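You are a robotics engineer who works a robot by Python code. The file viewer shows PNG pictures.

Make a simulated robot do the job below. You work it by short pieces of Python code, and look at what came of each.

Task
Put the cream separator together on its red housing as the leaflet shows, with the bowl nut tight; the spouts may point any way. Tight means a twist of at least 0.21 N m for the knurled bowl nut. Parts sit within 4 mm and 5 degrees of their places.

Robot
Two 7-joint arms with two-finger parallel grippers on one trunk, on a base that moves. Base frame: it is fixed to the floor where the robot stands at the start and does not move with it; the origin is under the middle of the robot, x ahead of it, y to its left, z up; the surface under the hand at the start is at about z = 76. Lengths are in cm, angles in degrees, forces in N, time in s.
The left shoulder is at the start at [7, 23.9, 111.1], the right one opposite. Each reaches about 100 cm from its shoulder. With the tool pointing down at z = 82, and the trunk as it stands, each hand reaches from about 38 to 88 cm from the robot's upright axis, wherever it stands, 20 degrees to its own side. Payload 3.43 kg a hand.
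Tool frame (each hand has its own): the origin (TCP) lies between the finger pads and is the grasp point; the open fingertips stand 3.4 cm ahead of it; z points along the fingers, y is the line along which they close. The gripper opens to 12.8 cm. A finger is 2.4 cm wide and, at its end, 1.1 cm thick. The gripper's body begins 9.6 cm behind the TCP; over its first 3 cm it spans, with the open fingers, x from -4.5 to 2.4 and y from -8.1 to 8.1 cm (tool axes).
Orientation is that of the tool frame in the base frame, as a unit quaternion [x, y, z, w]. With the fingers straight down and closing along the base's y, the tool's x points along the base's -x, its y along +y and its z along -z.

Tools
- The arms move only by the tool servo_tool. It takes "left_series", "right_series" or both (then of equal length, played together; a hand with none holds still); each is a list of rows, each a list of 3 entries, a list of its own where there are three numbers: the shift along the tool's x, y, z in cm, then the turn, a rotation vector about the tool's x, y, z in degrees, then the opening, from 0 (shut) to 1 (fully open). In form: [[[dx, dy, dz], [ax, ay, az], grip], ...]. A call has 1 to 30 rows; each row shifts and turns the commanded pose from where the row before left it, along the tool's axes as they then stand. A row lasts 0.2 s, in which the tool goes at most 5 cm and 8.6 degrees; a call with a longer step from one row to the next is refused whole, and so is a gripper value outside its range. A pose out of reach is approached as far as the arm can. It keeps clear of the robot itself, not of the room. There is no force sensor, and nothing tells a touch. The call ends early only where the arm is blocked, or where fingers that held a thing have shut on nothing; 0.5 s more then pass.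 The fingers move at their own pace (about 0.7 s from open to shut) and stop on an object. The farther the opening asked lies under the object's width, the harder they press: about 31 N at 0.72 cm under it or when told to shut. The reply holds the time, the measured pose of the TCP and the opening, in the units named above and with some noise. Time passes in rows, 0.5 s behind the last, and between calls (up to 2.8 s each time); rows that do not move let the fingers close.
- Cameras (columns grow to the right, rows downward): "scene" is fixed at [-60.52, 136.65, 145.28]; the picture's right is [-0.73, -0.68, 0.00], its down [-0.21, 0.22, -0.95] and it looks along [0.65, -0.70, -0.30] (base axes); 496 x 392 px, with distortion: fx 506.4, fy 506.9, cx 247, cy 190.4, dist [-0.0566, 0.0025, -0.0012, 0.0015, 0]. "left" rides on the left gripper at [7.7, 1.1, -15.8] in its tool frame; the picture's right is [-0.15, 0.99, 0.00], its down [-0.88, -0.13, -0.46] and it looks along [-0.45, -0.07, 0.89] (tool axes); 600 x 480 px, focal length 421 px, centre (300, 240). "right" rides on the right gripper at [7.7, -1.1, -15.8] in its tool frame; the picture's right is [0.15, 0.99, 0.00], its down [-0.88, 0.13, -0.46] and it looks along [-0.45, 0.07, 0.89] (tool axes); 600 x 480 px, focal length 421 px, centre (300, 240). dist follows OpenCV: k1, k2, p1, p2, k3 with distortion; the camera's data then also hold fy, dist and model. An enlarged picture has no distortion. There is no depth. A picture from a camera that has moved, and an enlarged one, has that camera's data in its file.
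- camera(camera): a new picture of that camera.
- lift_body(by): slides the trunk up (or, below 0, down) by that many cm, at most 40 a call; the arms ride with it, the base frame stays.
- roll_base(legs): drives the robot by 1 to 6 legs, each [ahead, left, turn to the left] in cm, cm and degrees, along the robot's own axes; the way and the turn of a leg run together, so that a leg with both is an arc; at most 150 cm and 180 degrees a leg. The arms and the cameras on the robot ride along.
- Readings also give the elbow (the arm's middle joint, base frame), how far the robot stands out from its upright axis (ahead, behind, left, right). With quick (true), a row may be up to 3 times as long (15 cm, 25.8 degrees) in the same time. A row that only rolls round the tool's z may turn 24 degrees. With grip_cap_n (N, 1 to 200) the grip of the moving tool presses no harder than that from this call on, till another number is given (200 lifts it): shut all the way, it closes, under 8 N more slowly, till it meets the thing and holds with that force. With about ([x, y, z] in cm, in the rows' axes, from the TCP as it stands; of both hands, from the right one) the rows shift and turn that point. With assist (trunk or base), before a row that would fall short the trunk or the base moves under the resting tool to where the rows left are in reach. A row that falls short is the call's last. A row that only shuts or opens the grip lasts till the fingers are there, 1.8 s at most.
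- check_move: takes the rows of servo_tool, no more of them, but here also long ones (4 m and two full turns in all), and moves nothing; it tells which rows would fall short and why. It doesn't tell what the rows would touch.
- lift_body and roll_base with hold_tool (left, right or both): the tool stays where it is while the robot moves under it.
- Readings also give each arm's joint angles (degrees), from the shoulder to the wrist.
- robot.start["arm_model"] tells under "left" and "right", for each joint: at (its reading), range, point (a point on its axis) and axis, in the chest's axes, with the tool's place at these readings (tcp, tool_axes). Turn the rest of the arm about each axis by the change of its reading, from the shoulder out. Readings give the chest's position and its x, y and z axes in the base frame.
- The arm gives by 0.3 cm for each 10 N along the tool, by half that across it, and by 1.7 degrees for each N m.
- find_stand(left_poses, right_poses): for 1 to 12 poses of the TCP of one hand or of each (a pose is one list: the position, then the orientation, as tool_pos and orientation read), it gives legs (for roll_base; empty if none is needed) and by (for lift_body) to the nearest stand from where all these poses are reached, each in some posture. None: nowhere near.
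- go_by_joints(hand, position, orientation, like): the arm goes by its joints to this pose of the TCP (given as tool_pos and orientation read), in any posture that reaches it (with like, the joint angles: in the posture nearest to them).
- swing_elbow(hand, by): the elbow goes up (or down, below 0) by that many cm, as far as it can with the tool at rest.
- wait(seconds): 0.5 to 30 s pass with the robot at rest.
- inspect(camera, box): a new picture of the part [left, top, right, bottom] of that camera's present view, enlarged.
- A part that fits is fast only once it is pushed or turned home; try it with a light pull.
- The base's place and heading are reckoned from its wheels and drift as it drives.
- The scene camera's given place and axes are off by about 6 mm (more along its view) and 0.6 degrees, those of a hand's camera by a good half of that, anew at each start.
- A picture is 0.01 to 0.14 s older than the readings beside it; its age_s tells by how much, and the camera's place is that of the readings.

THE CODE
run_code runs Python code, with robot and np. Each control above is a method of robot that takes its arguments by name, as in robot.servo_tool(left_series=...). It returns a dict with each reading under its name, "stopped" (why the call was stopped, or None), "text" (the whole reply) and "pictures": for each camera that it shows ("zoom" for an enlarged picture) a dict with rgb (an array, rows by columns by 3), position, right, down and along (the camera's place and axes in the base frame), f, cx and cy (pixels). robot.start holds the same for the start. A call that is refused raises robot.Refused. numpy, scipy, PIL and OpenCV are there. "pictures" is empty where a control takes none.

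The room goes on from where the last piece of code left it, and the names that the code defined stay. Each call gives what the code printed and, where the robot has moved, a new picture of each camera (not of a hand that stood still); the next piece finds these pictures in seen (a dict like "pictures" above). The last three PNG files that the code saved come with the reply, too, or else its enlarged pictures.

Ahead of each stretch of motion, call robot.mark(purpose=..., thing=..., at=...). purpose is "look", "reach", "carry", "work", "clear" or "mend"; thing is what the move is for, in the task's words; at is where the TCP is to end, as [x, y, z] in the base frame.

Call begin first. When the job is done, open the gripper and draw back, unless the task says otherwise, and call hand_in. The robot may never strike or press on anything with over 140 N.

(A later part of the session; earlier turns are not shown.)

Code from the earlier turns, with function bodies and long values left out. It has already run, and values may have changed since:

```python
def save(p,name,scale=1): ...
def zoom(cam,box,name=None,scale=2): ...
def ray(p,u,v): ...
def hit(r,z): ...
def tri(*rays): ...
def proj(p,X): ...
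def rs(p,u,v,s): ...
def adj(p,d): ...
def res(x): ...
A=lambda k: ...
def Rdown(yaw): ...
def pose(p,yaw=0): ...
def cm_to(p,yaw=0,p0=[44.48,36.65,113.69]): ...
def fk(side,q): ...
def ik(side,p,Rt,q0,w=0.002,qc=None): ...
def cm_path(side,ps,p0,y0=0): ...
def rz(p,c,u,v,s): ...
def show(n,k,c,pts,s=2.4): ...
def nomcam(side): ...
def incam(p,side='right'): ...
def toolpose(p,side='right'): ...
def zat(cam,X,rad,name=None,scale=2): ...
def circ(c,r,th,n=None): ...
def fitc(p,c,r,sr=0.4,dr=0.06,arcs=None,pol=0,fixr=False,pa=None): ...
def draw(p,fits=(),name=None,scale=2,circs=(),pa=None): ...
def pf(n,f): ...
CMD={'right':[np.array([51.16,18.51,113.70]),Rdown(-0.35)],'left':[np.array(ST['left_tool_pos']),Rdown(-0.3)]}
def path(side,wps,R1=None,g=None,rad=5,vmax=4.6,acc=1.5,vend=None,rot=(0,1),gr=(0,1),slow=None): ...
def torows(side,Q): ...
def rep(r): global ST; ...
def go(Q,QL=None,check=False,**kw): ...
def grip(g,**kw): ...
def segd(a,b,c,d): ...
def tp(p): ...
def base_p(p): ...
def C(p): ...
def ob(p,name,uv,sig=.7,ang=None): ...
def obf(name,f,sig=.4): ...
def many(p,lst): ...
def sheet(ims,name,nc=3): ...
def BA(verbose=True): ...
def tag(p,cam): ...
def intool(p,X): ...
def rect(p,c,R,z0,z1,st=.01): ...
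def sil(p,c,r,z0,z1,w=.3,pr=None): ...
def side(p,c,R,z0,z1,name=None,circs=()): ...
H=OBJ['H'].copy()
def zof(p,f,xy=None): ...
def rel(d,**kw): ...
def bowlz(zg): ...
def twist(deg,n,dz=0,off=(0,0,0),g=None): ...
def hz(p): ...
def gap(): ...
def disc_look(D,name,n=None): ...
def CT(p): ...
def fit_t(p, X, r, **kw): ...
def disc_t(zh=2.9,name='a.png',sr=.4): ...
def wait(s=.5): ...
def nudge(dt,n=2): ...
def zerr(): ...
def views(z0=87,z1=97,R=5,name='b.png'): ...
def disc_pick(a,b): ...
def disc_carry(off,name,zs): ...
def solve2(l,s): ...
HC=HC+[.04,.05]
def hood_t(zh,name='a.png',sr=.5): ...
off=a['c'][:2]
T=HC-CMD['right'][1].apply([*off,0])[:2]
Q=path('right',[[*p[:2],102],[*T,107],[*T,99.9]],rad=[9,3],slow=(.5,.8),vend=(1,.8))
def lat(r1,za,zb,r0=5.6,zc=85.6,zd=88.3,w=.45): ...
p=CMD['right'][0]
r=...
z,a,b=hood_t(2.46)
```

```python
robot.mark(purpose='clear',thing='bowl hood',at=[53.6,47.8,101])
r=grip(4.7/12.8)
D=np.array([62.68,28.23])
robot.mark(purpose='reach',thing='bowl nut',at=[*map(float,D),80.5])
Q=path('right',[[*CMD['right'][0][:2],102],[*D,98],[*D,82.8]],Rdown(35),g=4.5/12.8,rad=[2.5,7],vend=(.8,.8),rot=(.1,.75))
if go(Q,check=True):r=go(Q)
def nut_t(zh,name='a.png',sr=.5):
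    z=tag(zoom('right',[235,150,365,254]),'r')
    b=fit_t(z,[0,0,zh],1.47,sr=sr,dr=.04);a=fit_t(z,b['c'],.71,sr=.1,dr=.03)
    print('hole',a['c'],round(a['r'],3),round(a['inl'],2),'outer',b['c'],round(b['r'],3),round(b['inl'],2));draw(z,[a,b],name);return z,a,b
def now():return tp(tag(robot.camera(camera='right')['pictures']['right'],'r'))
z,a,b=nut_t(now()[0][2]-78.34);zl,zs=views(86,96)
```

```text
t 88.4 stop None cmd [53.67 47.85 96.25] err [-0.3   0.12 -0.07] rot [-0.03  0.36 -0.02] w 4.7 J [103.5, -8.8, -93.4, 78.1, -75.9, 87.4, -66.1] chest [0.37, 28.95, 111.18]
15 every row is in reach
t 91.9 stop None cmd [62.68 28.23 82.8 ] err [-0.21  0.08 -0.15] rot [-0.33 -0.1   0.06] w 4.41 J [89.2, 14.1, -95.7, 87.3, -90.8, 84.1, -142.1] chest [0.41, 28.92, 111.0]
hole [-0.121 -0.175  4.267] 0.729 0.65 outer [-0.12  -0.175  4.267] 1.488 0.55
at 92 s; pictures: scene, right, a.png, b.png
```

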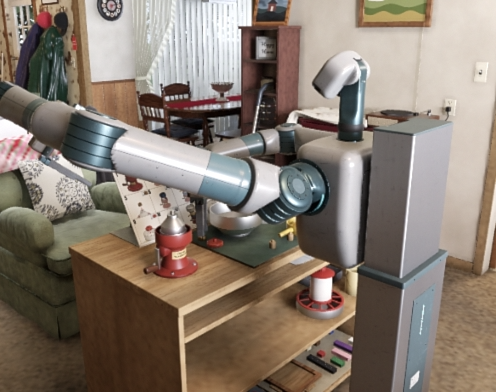

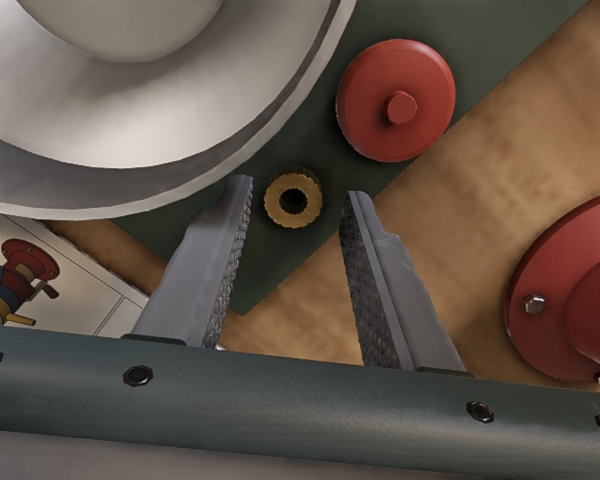

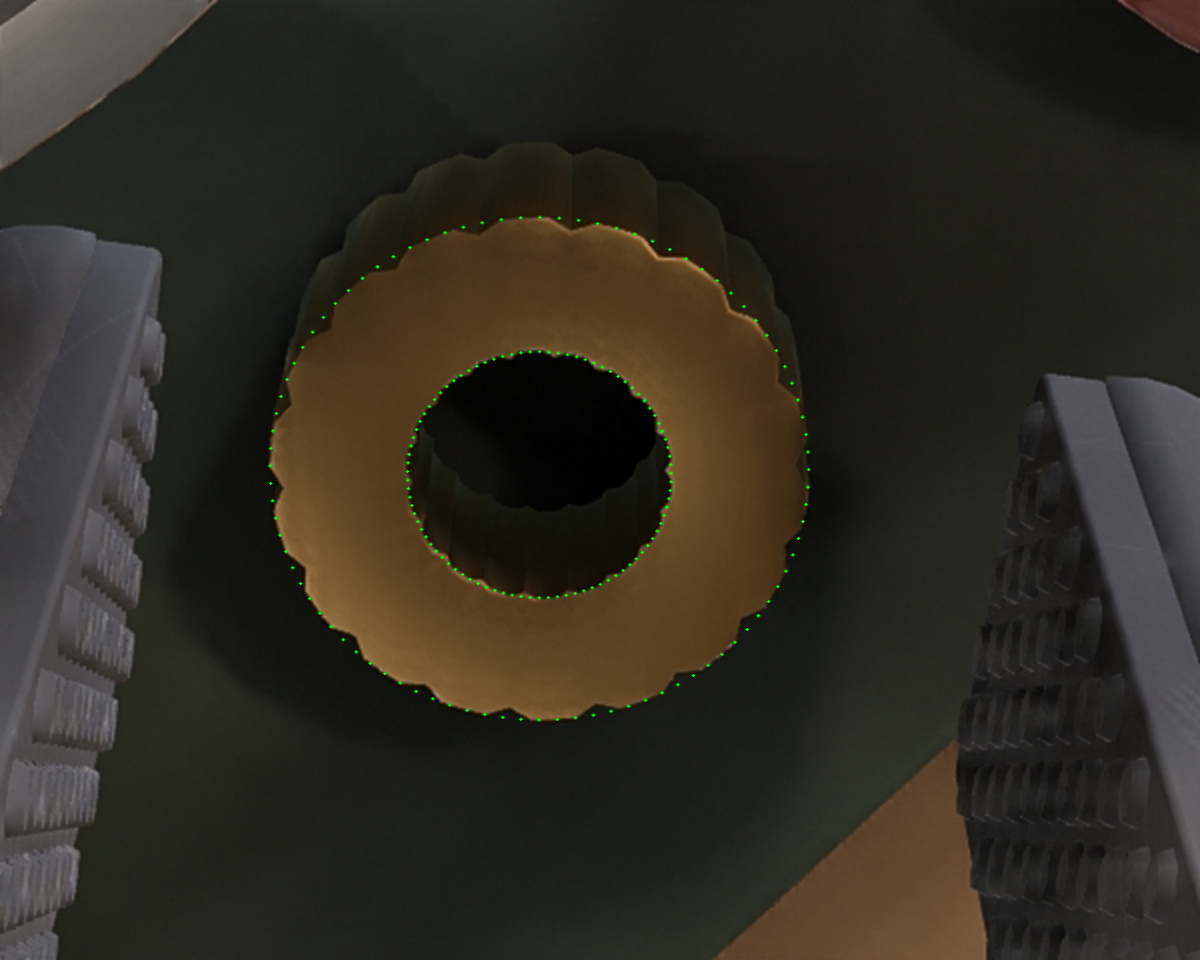

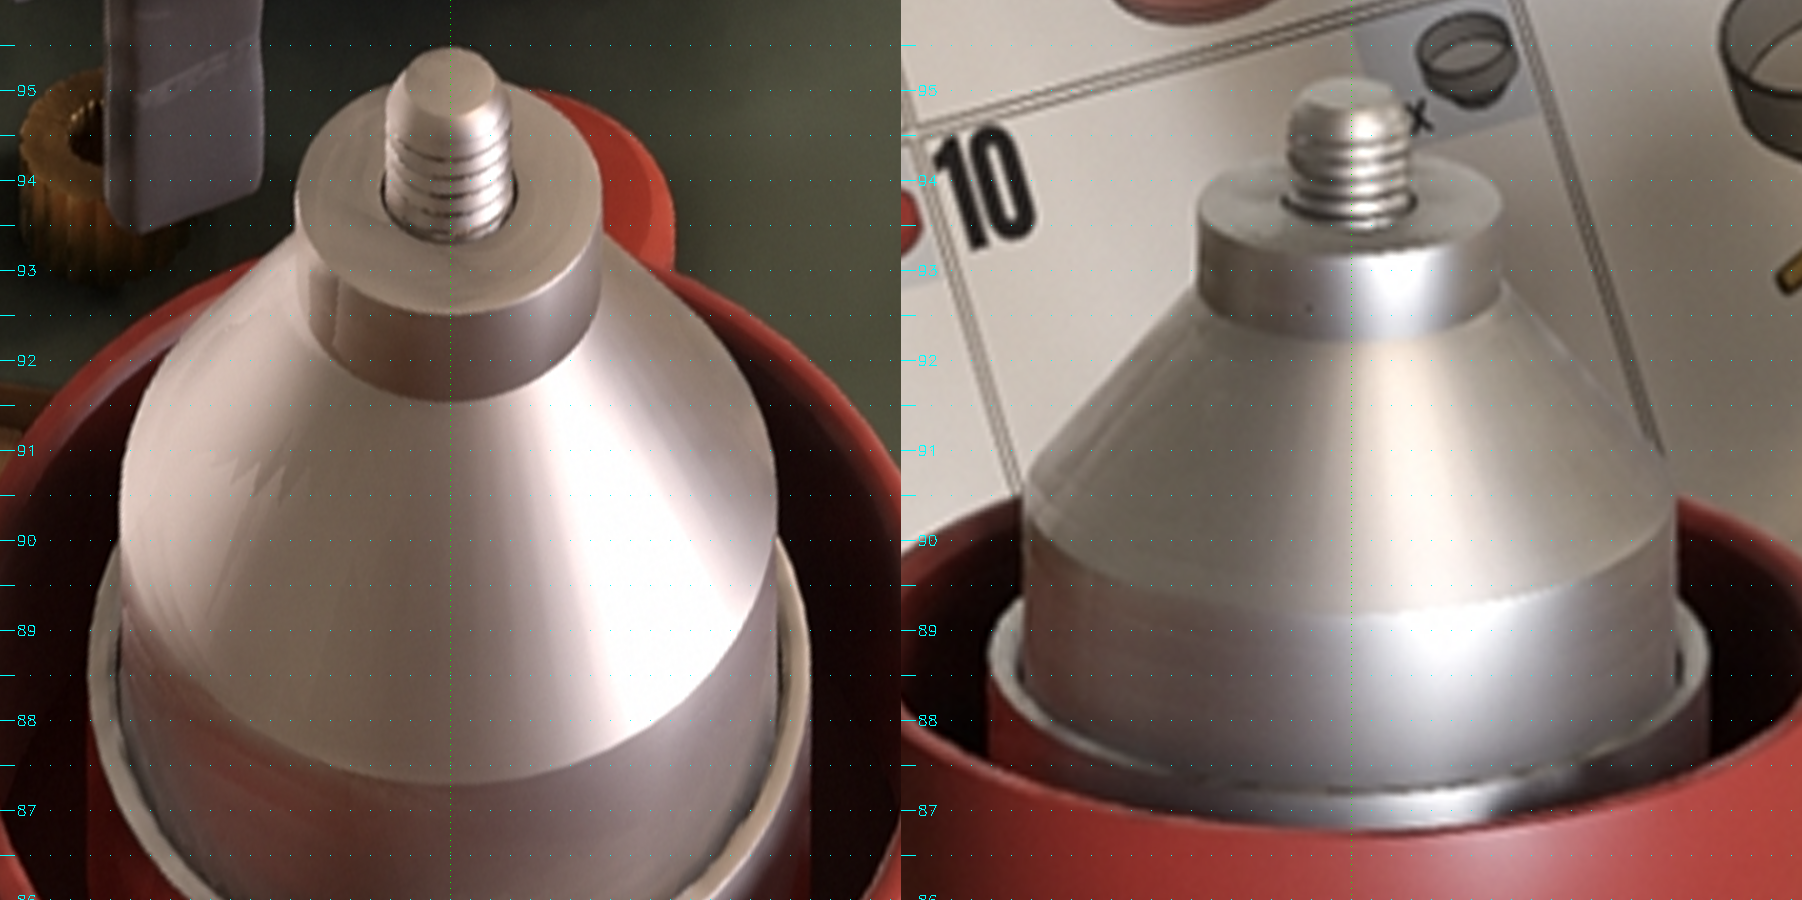

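```python
r=go(rel(CMD['right'][1].apply([-.06,-.1,2.15]),vmax=1));z,a,b=nut_t(now()[0][2]-78.34,None)
r=grip(0);ZN=now()[0][2]-78.34;z,a,b=nut_t(ZN,None);assert 2.7<r['right_width']<3.1
off=a['c'][:2];R1=Rdown(70);T=HC+[.08,-.03]-R1.apply([*off,0])[:2];p=CMD['right'][0]
robot.mark(purpose='carry',thing='bowl nut',at=[float(T[0]),float(T[1]),98.3])
Q=path('right',[[*p[:2],99.5],[*T,102.5],[*T,99.3]],R1,rad=[7,2.2],slow=(.5,.8),vend=(1,.8),rot=(.3,.88))
assert go(Q,check=True);r=go(Q)
z,a,b=nut_t(ZN);zl,zs=views(92,98,3)
```

```text
t 92.8 stop None cmd [62.79 28.18 80.65] err [-0.2   0.09 -0.15] rot [-0.33 -0.1   0.06] w 4.41 J [87.5, 13.9, -96.6, 86.6, -92.3, 82.8, -142.5] chest [0.41, 28.92, 111.0]
hole [-0.058 -0.083  2.175] 0.733 0.63 outer [-0.057 -0.083  2.175] 1.492 0.54
t 93.8 stop None cmd [62.79 28.18 80.65] err [-0.2   0.06 -0.17] rot [-0.51  0.08  0.17] w 2.9 J [87.5, 13.9, -96.6, 86.4, -92.2, 82.9, -142.6] chest [0.4, 28.92, 111.0]
hole [-0.081 -0.02   2.136] 0.733 0.65 outer [-0.079 -0.02   2.136] 1.492 0.48
13 every row is in reach
t 96.9 stop None cmd [53.51 47.78 99.3 ] err [-0.3   0.07 -0.09] rot [-0.13  0.19  0.21] w 2.9 J [101.3, -8.9, -85.5, 77.2, -79.6, 95.0, -163.5] chest [0.33, 29.15, 111.13]
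hole [-0.076 -0.018  2.136] 0.736 0.5 outer [-0.075 -0.021  2.136] 1.488 0.42
at 97 s; pictures: scene, right, a.png, b.png
```

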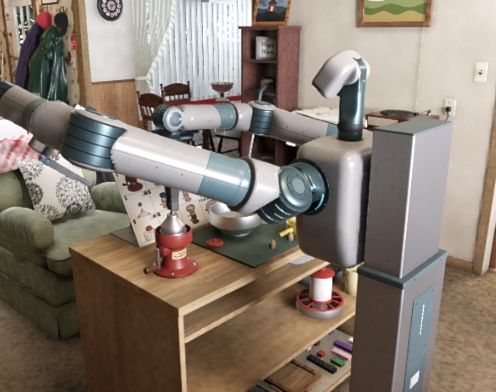

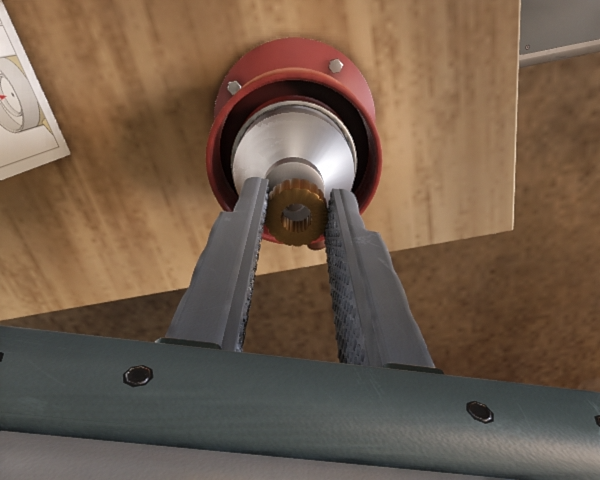

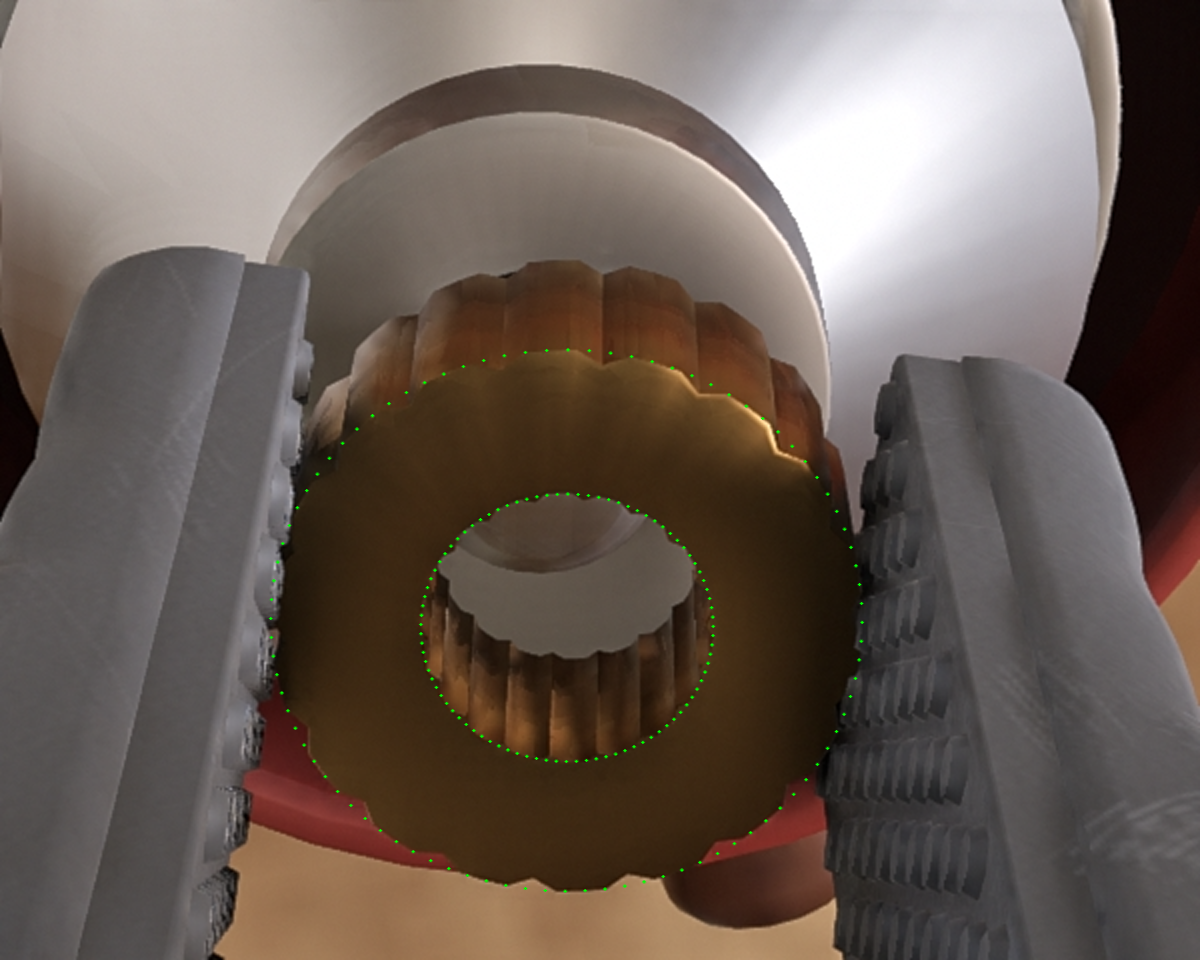

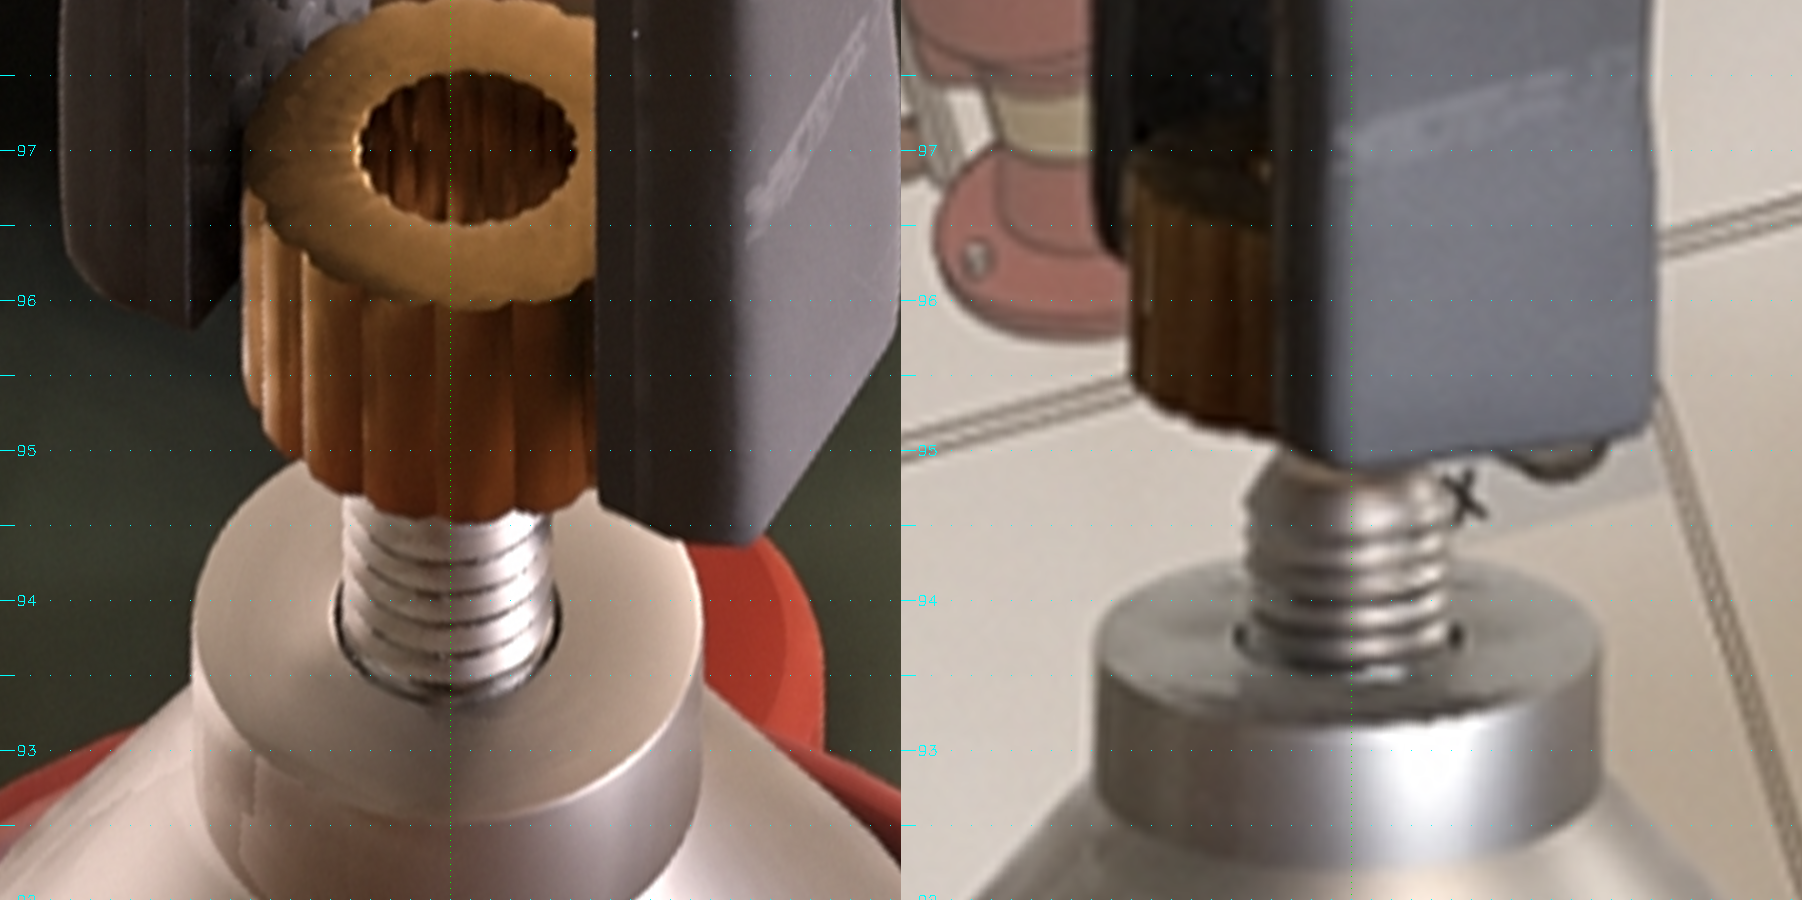

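```python
e=solve2(.13,.02);p=CMD['right'][0]
r=go(path('right',[p+[-e[0],-e[1],-.25],p+[-e[0],-e[1],-1.1]],vmax=.3,rad=.1))
z,a,b=nut_t(ZN);zl,zs=views(92,98,3)
```

```text
t 98.3 stop None cmd [53.66 47.69 98.2 ] err [-0.13  0.1   0.  ] rot [-0.04  0.25  0.21] w 2.9 J [100.4, -8.6, -86.1, 77.6, -80.3, 94.4, -163.5] chest [0.34, 29.14, 111.13]
hole [-0.08  -0.021  2.136] 0.736 0.56 outer [-0.078 -0.019  2.136] 1.49 0.46
at 98 s; pictures: scene, right, a.png, b.png
```

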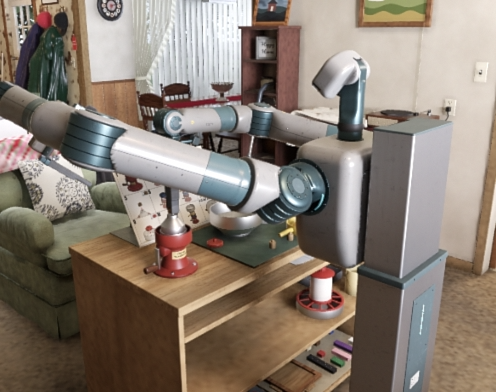

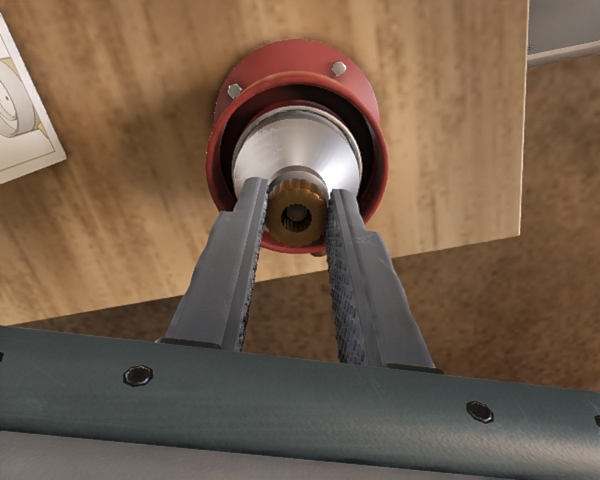

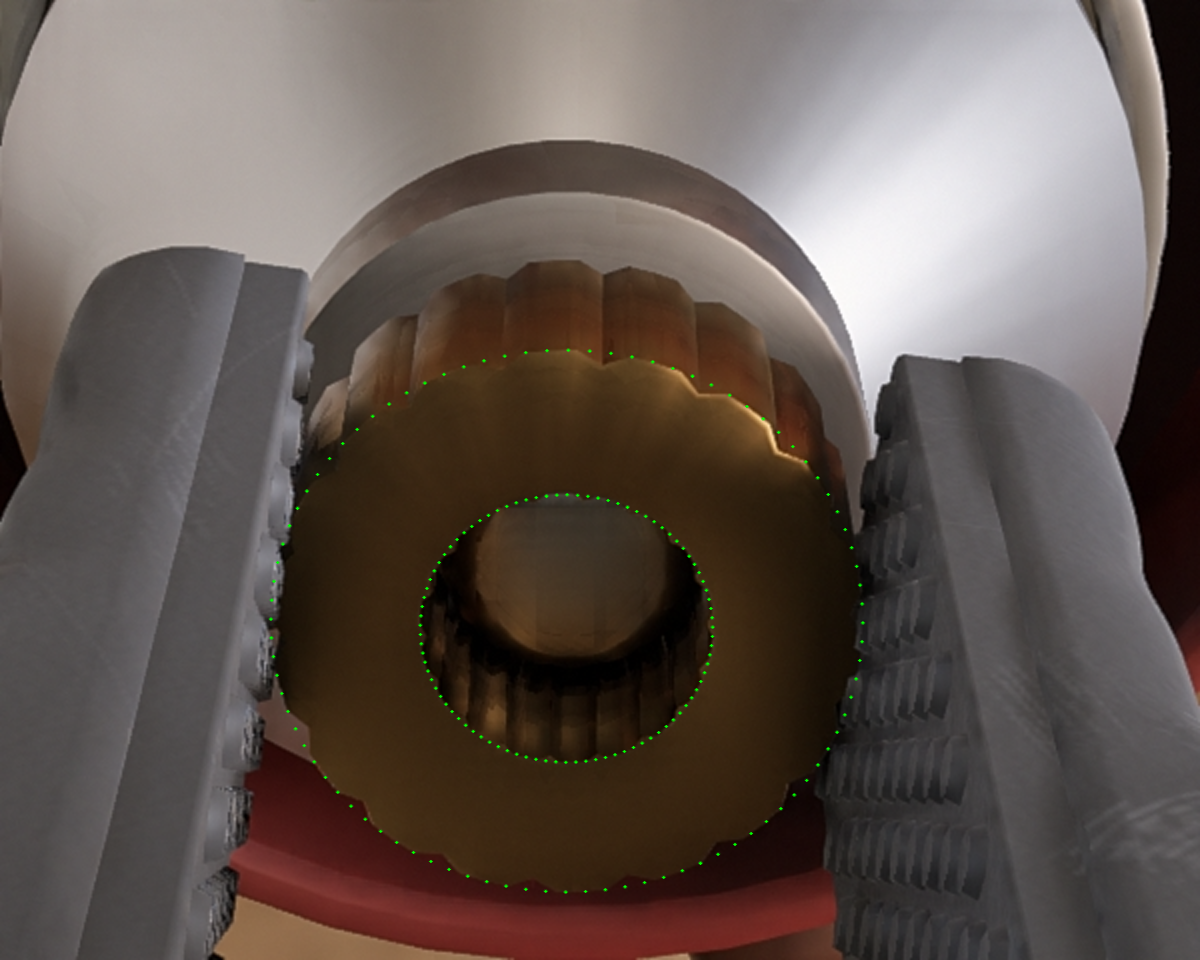

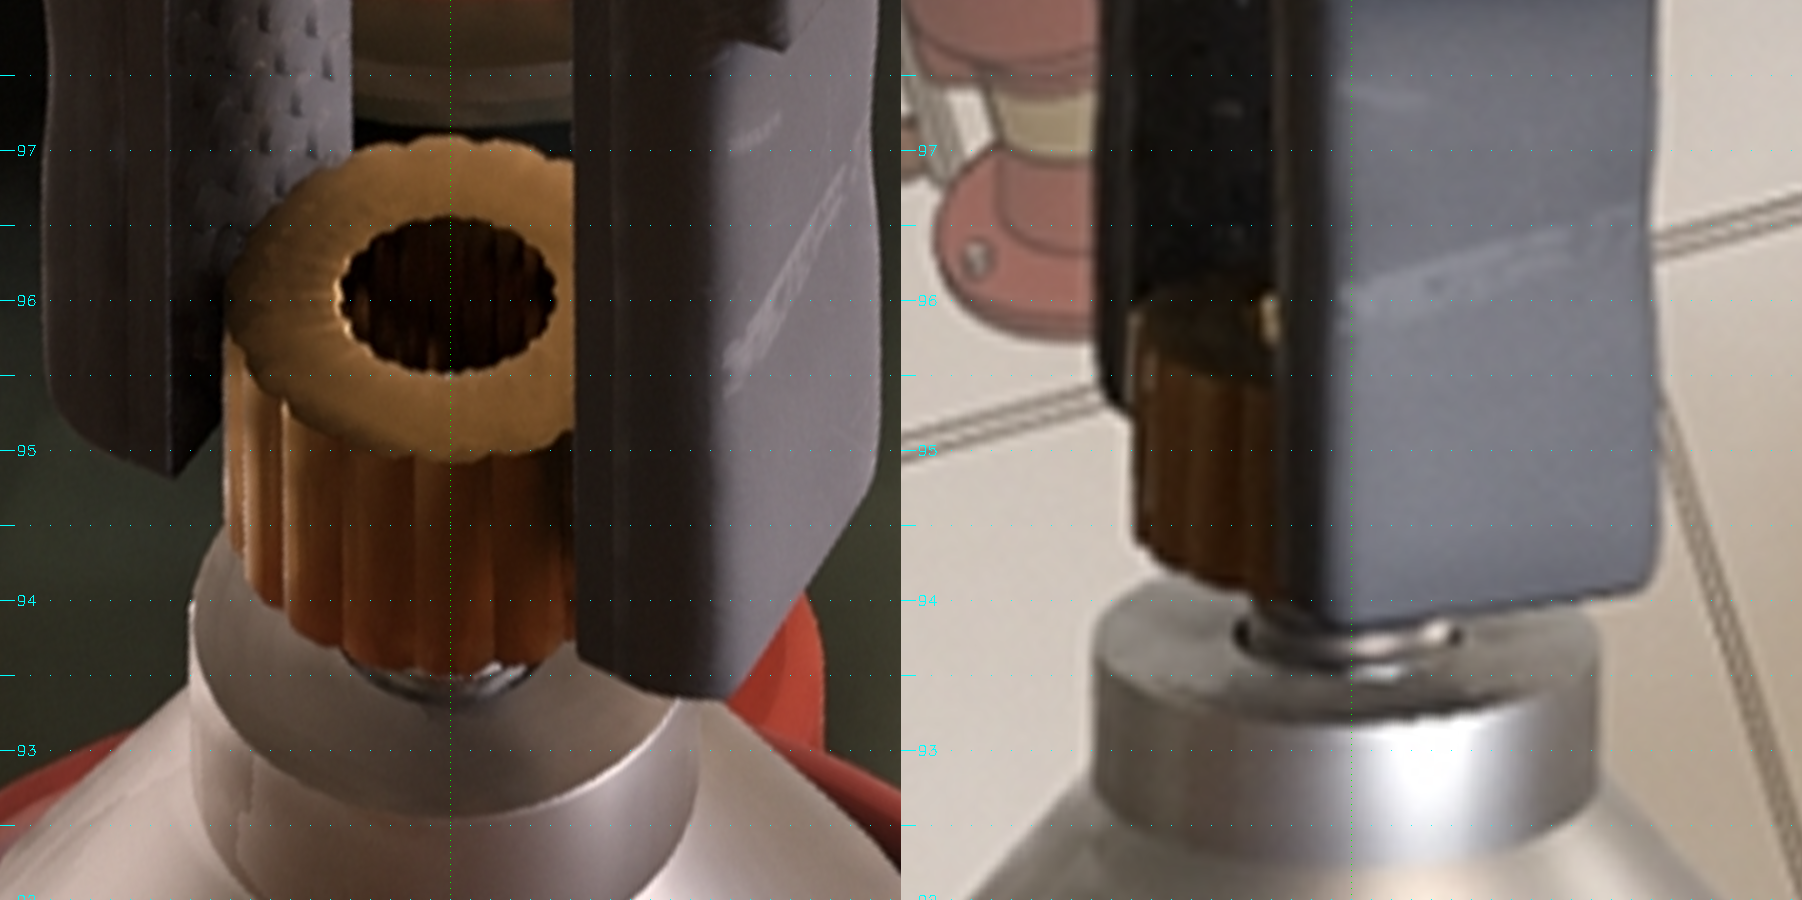

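```python
def nutgap(name='b.png'):
    zl,zs=views(92,98,3,name);return zl,zs
NOFF=(-.07,-.01,0)
robot.mark(purpose='work',thing='bowl nut',at=[53.6,47.7,97.5])
print(go(twist(-328,28,dz=-.4,off=NOFF),check=True))
Q=twist(-160,8,dz=-.3,off=NOFF)
r=go(Q,grip_cap_n=20)
z,a,b=nut_t(ZN);zl,zs=nutgap()
```

```text
28 every row is in reach
True
t 100.5 stop None cmd [53.7  47.82 97.9 ] err [-0.31  0.21 -0.05] rot [ 0.    0.   -0.08] w 2.92 J [108.8, -9.1, -97.6, 77.5, -69.6, 83.9, -5.9] chest [0.29, 29.16, 111.09]
hole [-0.085 -0.019  2.136] 0.73 0.57 outer [-0.085 -0.021  2.136] 1.481 0.42
at 101 s; pictures: scene, right, a.png, b.png
```

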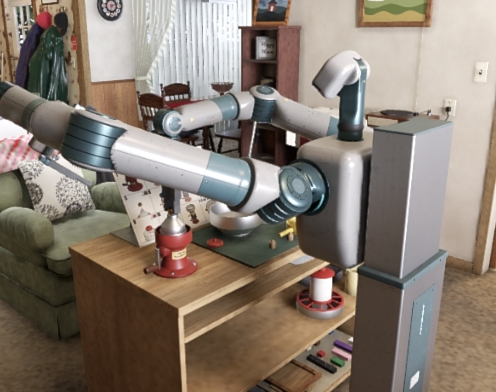

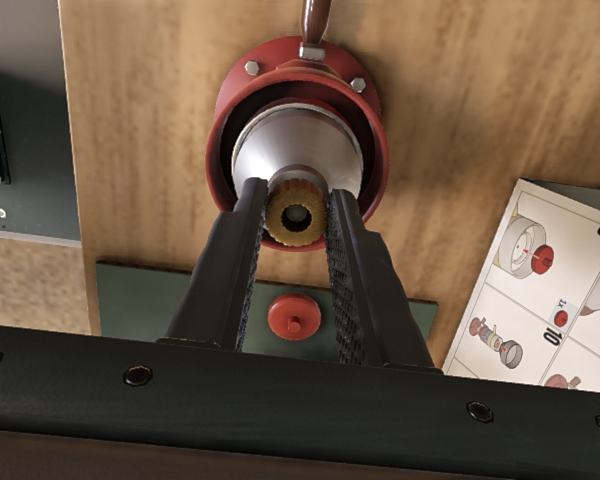

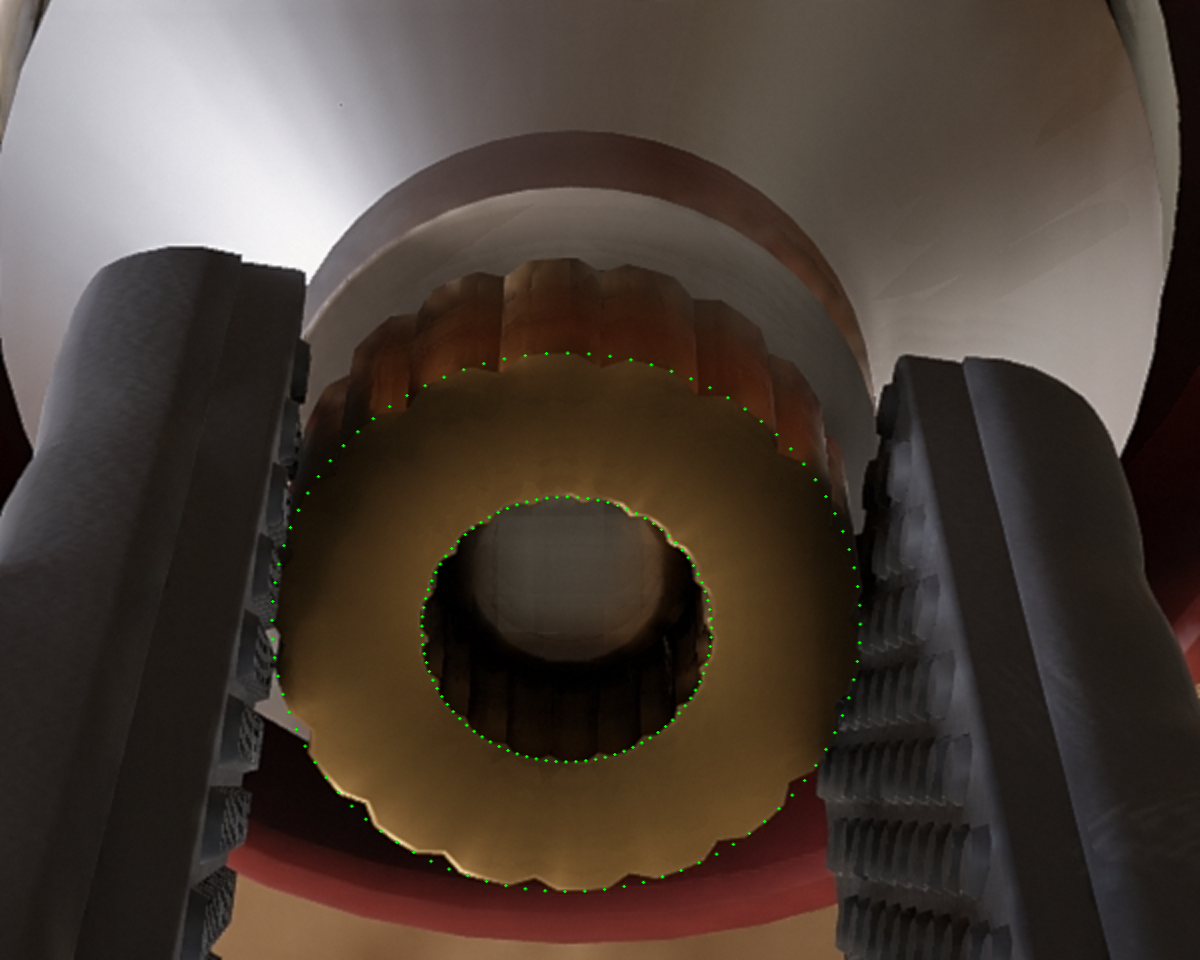

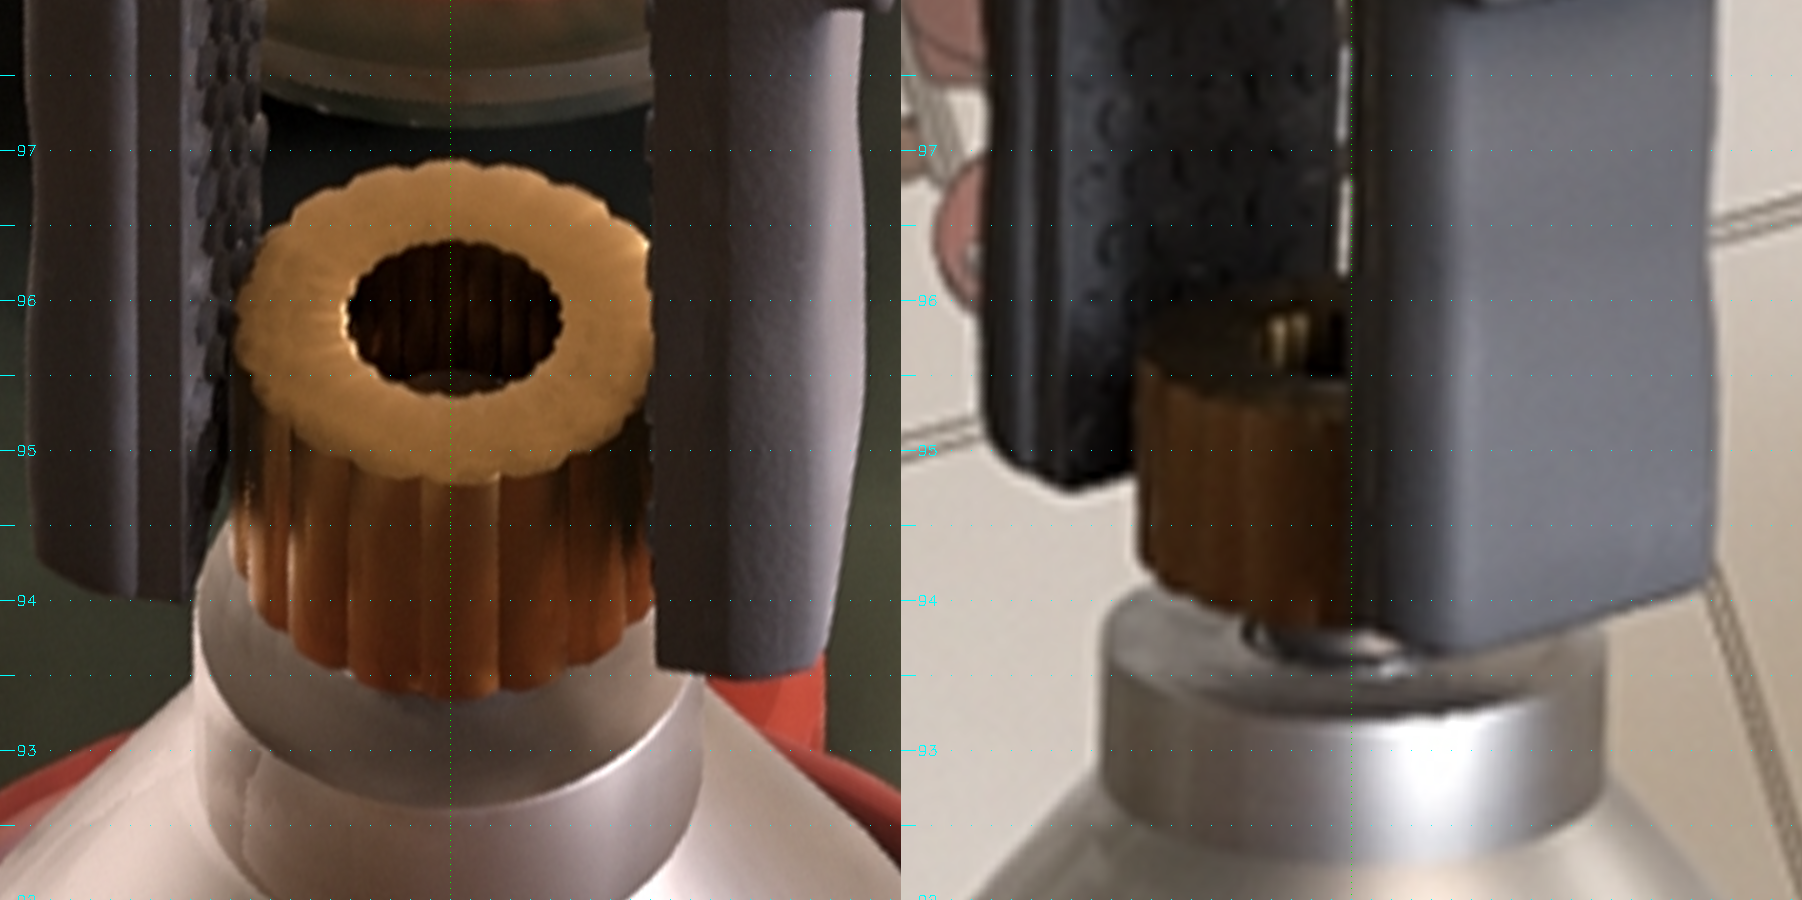

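```python
def nutz(zg):
    z=zat('left',[*H,94.5],4);a=fitc(z,[*H,zg],.73,pol=1,sr=.45,dr=.02);b=fitc(z,[*H,93.85],1.69,arcs=[(20,180)],sr=.3,fixr=True)
    A_,B_=zof(z,a),zof(z,b);print('nut',A_,round(a['inl'],2),'hood',B_,round(b['inl'],2),'top above hood',round(A_[1]-B_[1],2));return A_[1]-B_[1]
nutz(95.88)
Q=twist(-168,8,dz=-.15,off=NOFF);Q=[(p+np.array([.05,.02,0])*(i+1)/8,R,g) for i,(p,R,g) in enumerate(Q)]
r=go(Q);print(r['text'].split('right joints allow')[1][:60])
z,a,b=nut_t(ZN);zl,zs=nutgap();nutz(95.75)
```

```text
nut [ 0.03 95.89] 0.99 hood [-0.01 93.99] 0.86 top above hood 1.9
t 102.7 stop None cmd [53.75 47.7  97.75] err [-0.35  0.05  0.01] rot [ 0.16  0.02 -0.14] w 2.92 J [124.8, -14.3, -120.0, 77.7, -44.3, 66.0, 150.3] chest [0.31, 28.99, 111.14]
 a turn about the tool's z of: [20.0, -330.0]
trunk travel l
hole [-0.089 -0.013  2.136] 0.735 0.57 outer [-0.091 -0.014  2.136] 1.487 0.43
nut [-0.02 95.71] 0.99 hood [-0.05 93.91] 0.75 top above hood 1.8
at 103 s; pictures: scene, right, a.png, b.png
```

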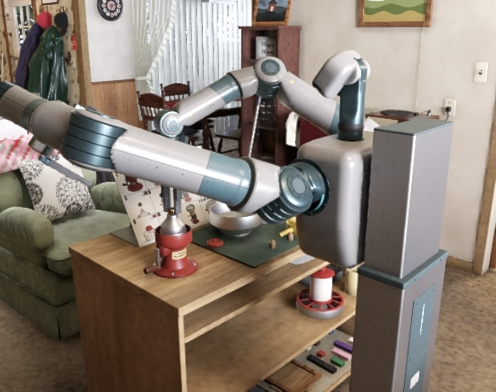

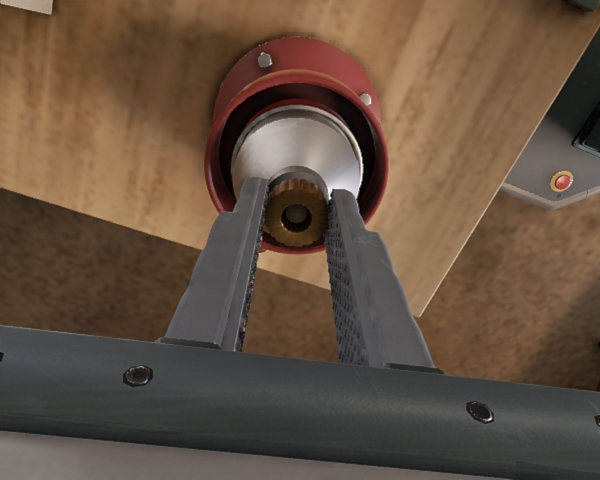

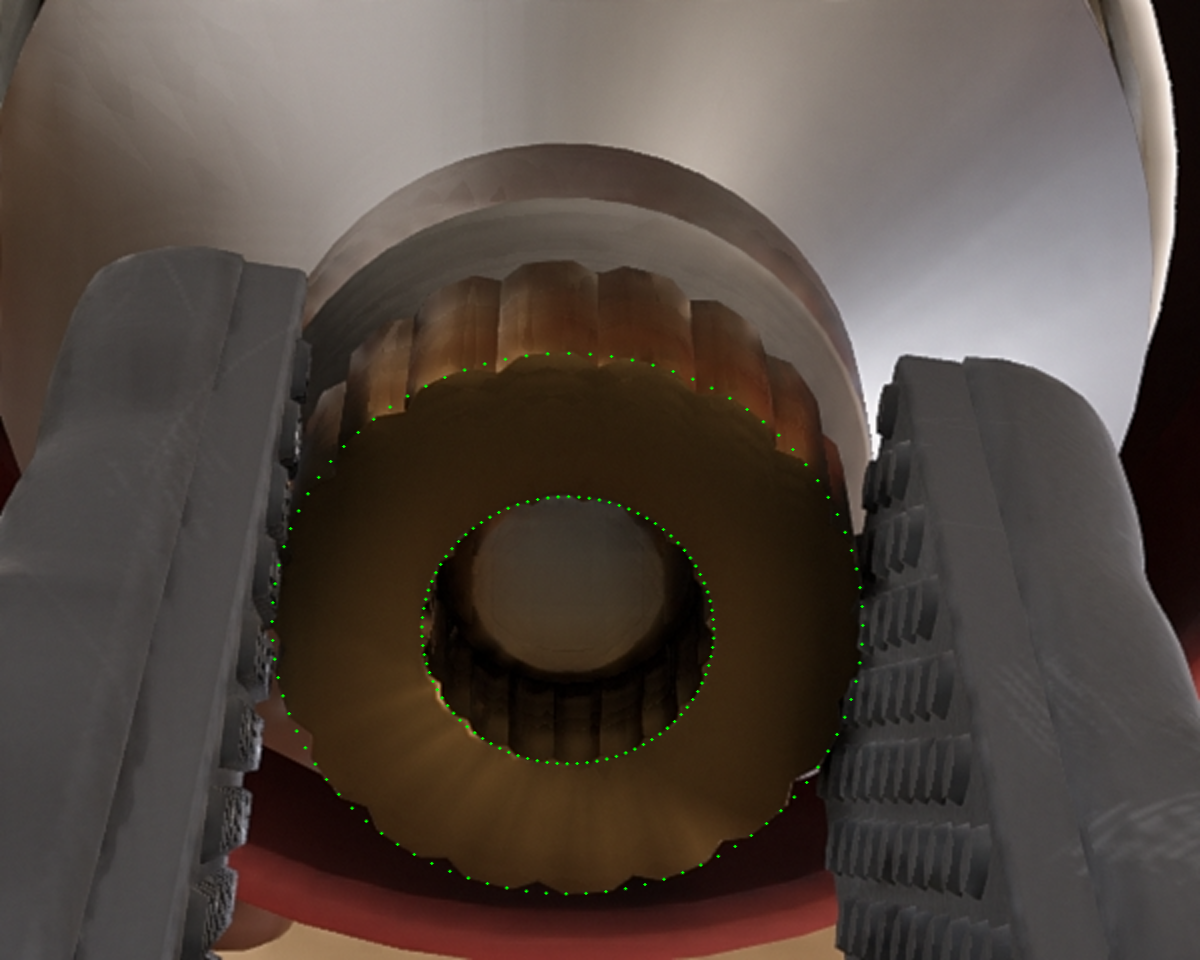

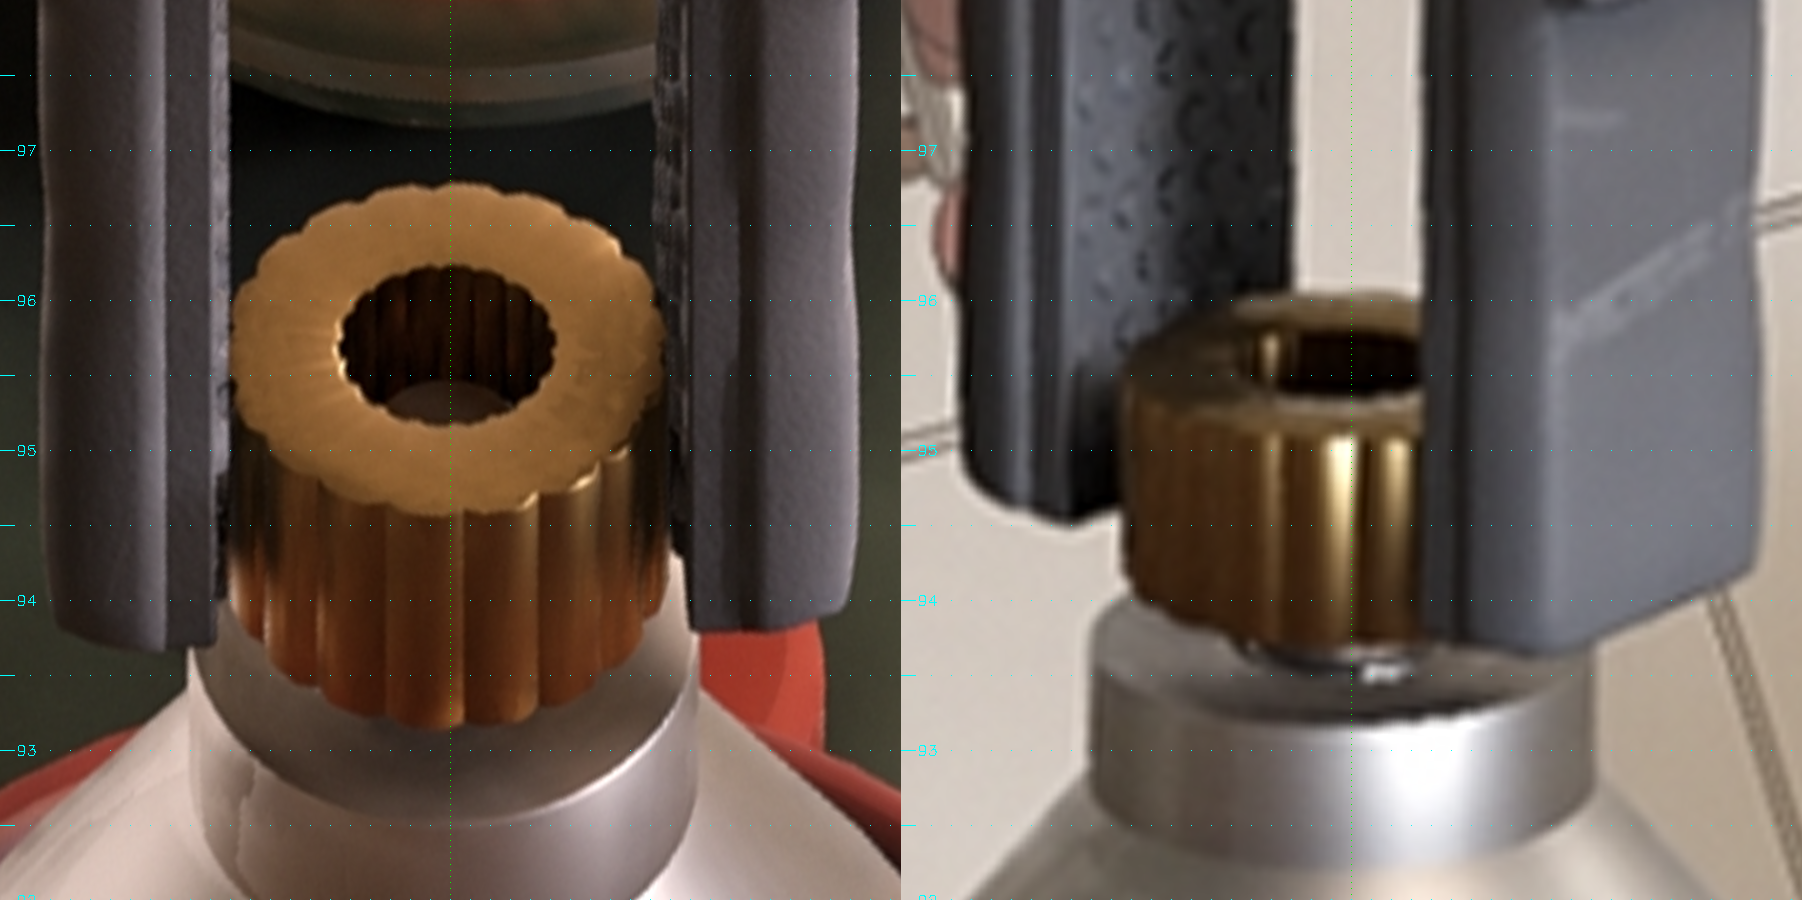

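```python
robot.mark(purpose='work',thing='bowl nut',at=[53.6,47.75,97.5])
r=grip(4.3/12.8)
p0=CMD['right'][0].copy();tgt=np.array([53.66,47.76,97.88])
Q=twist(328,14);Q=[(p+(tgt-p0)*(i+1)/14,R,g) for i,(p,R,g) in enumerate(Q)]
assert go(Q,check=True);r=go(Q)
h=nutz(95.7);ZN=now()[0][2]-(93.8+h);z,a,b=nut_t(ZN);zl,zs=nutgap()
```

```text
t 103.8 stop None cmd [53.75 47.7  97.75] err [-0.09  0.05 -0.18] rot [-0.25  0.06  0.18] w 4.33 J [124.9, -14.6, -120.2, 77.8, -44.6, 65.9, 150.3] chest [0.33, 29.09, 111.22]
14 every row is in reach
t 107.1 stop None cmd [53.66 47.76 97.88] err [-0.21  0.09 -0.14] rot [-0.2   0.28 -0.2 ] w 4.33 J [100.0, -8.7, -86.3, 77.6, -80.7, 94.2, -163.1] chest [0.34, 29.08, 111.24]
nut [ 0.   95.69] 0.97 hood [-0.03 93.88] 0.82 top above hood 1.81
hole [-0.104  0.046  2.049] 0.733 0.44 outer [-0.099  0.049  2.049] 1.491 0.51
at 107 s; pictures: scene, right, a.png, b.png
```

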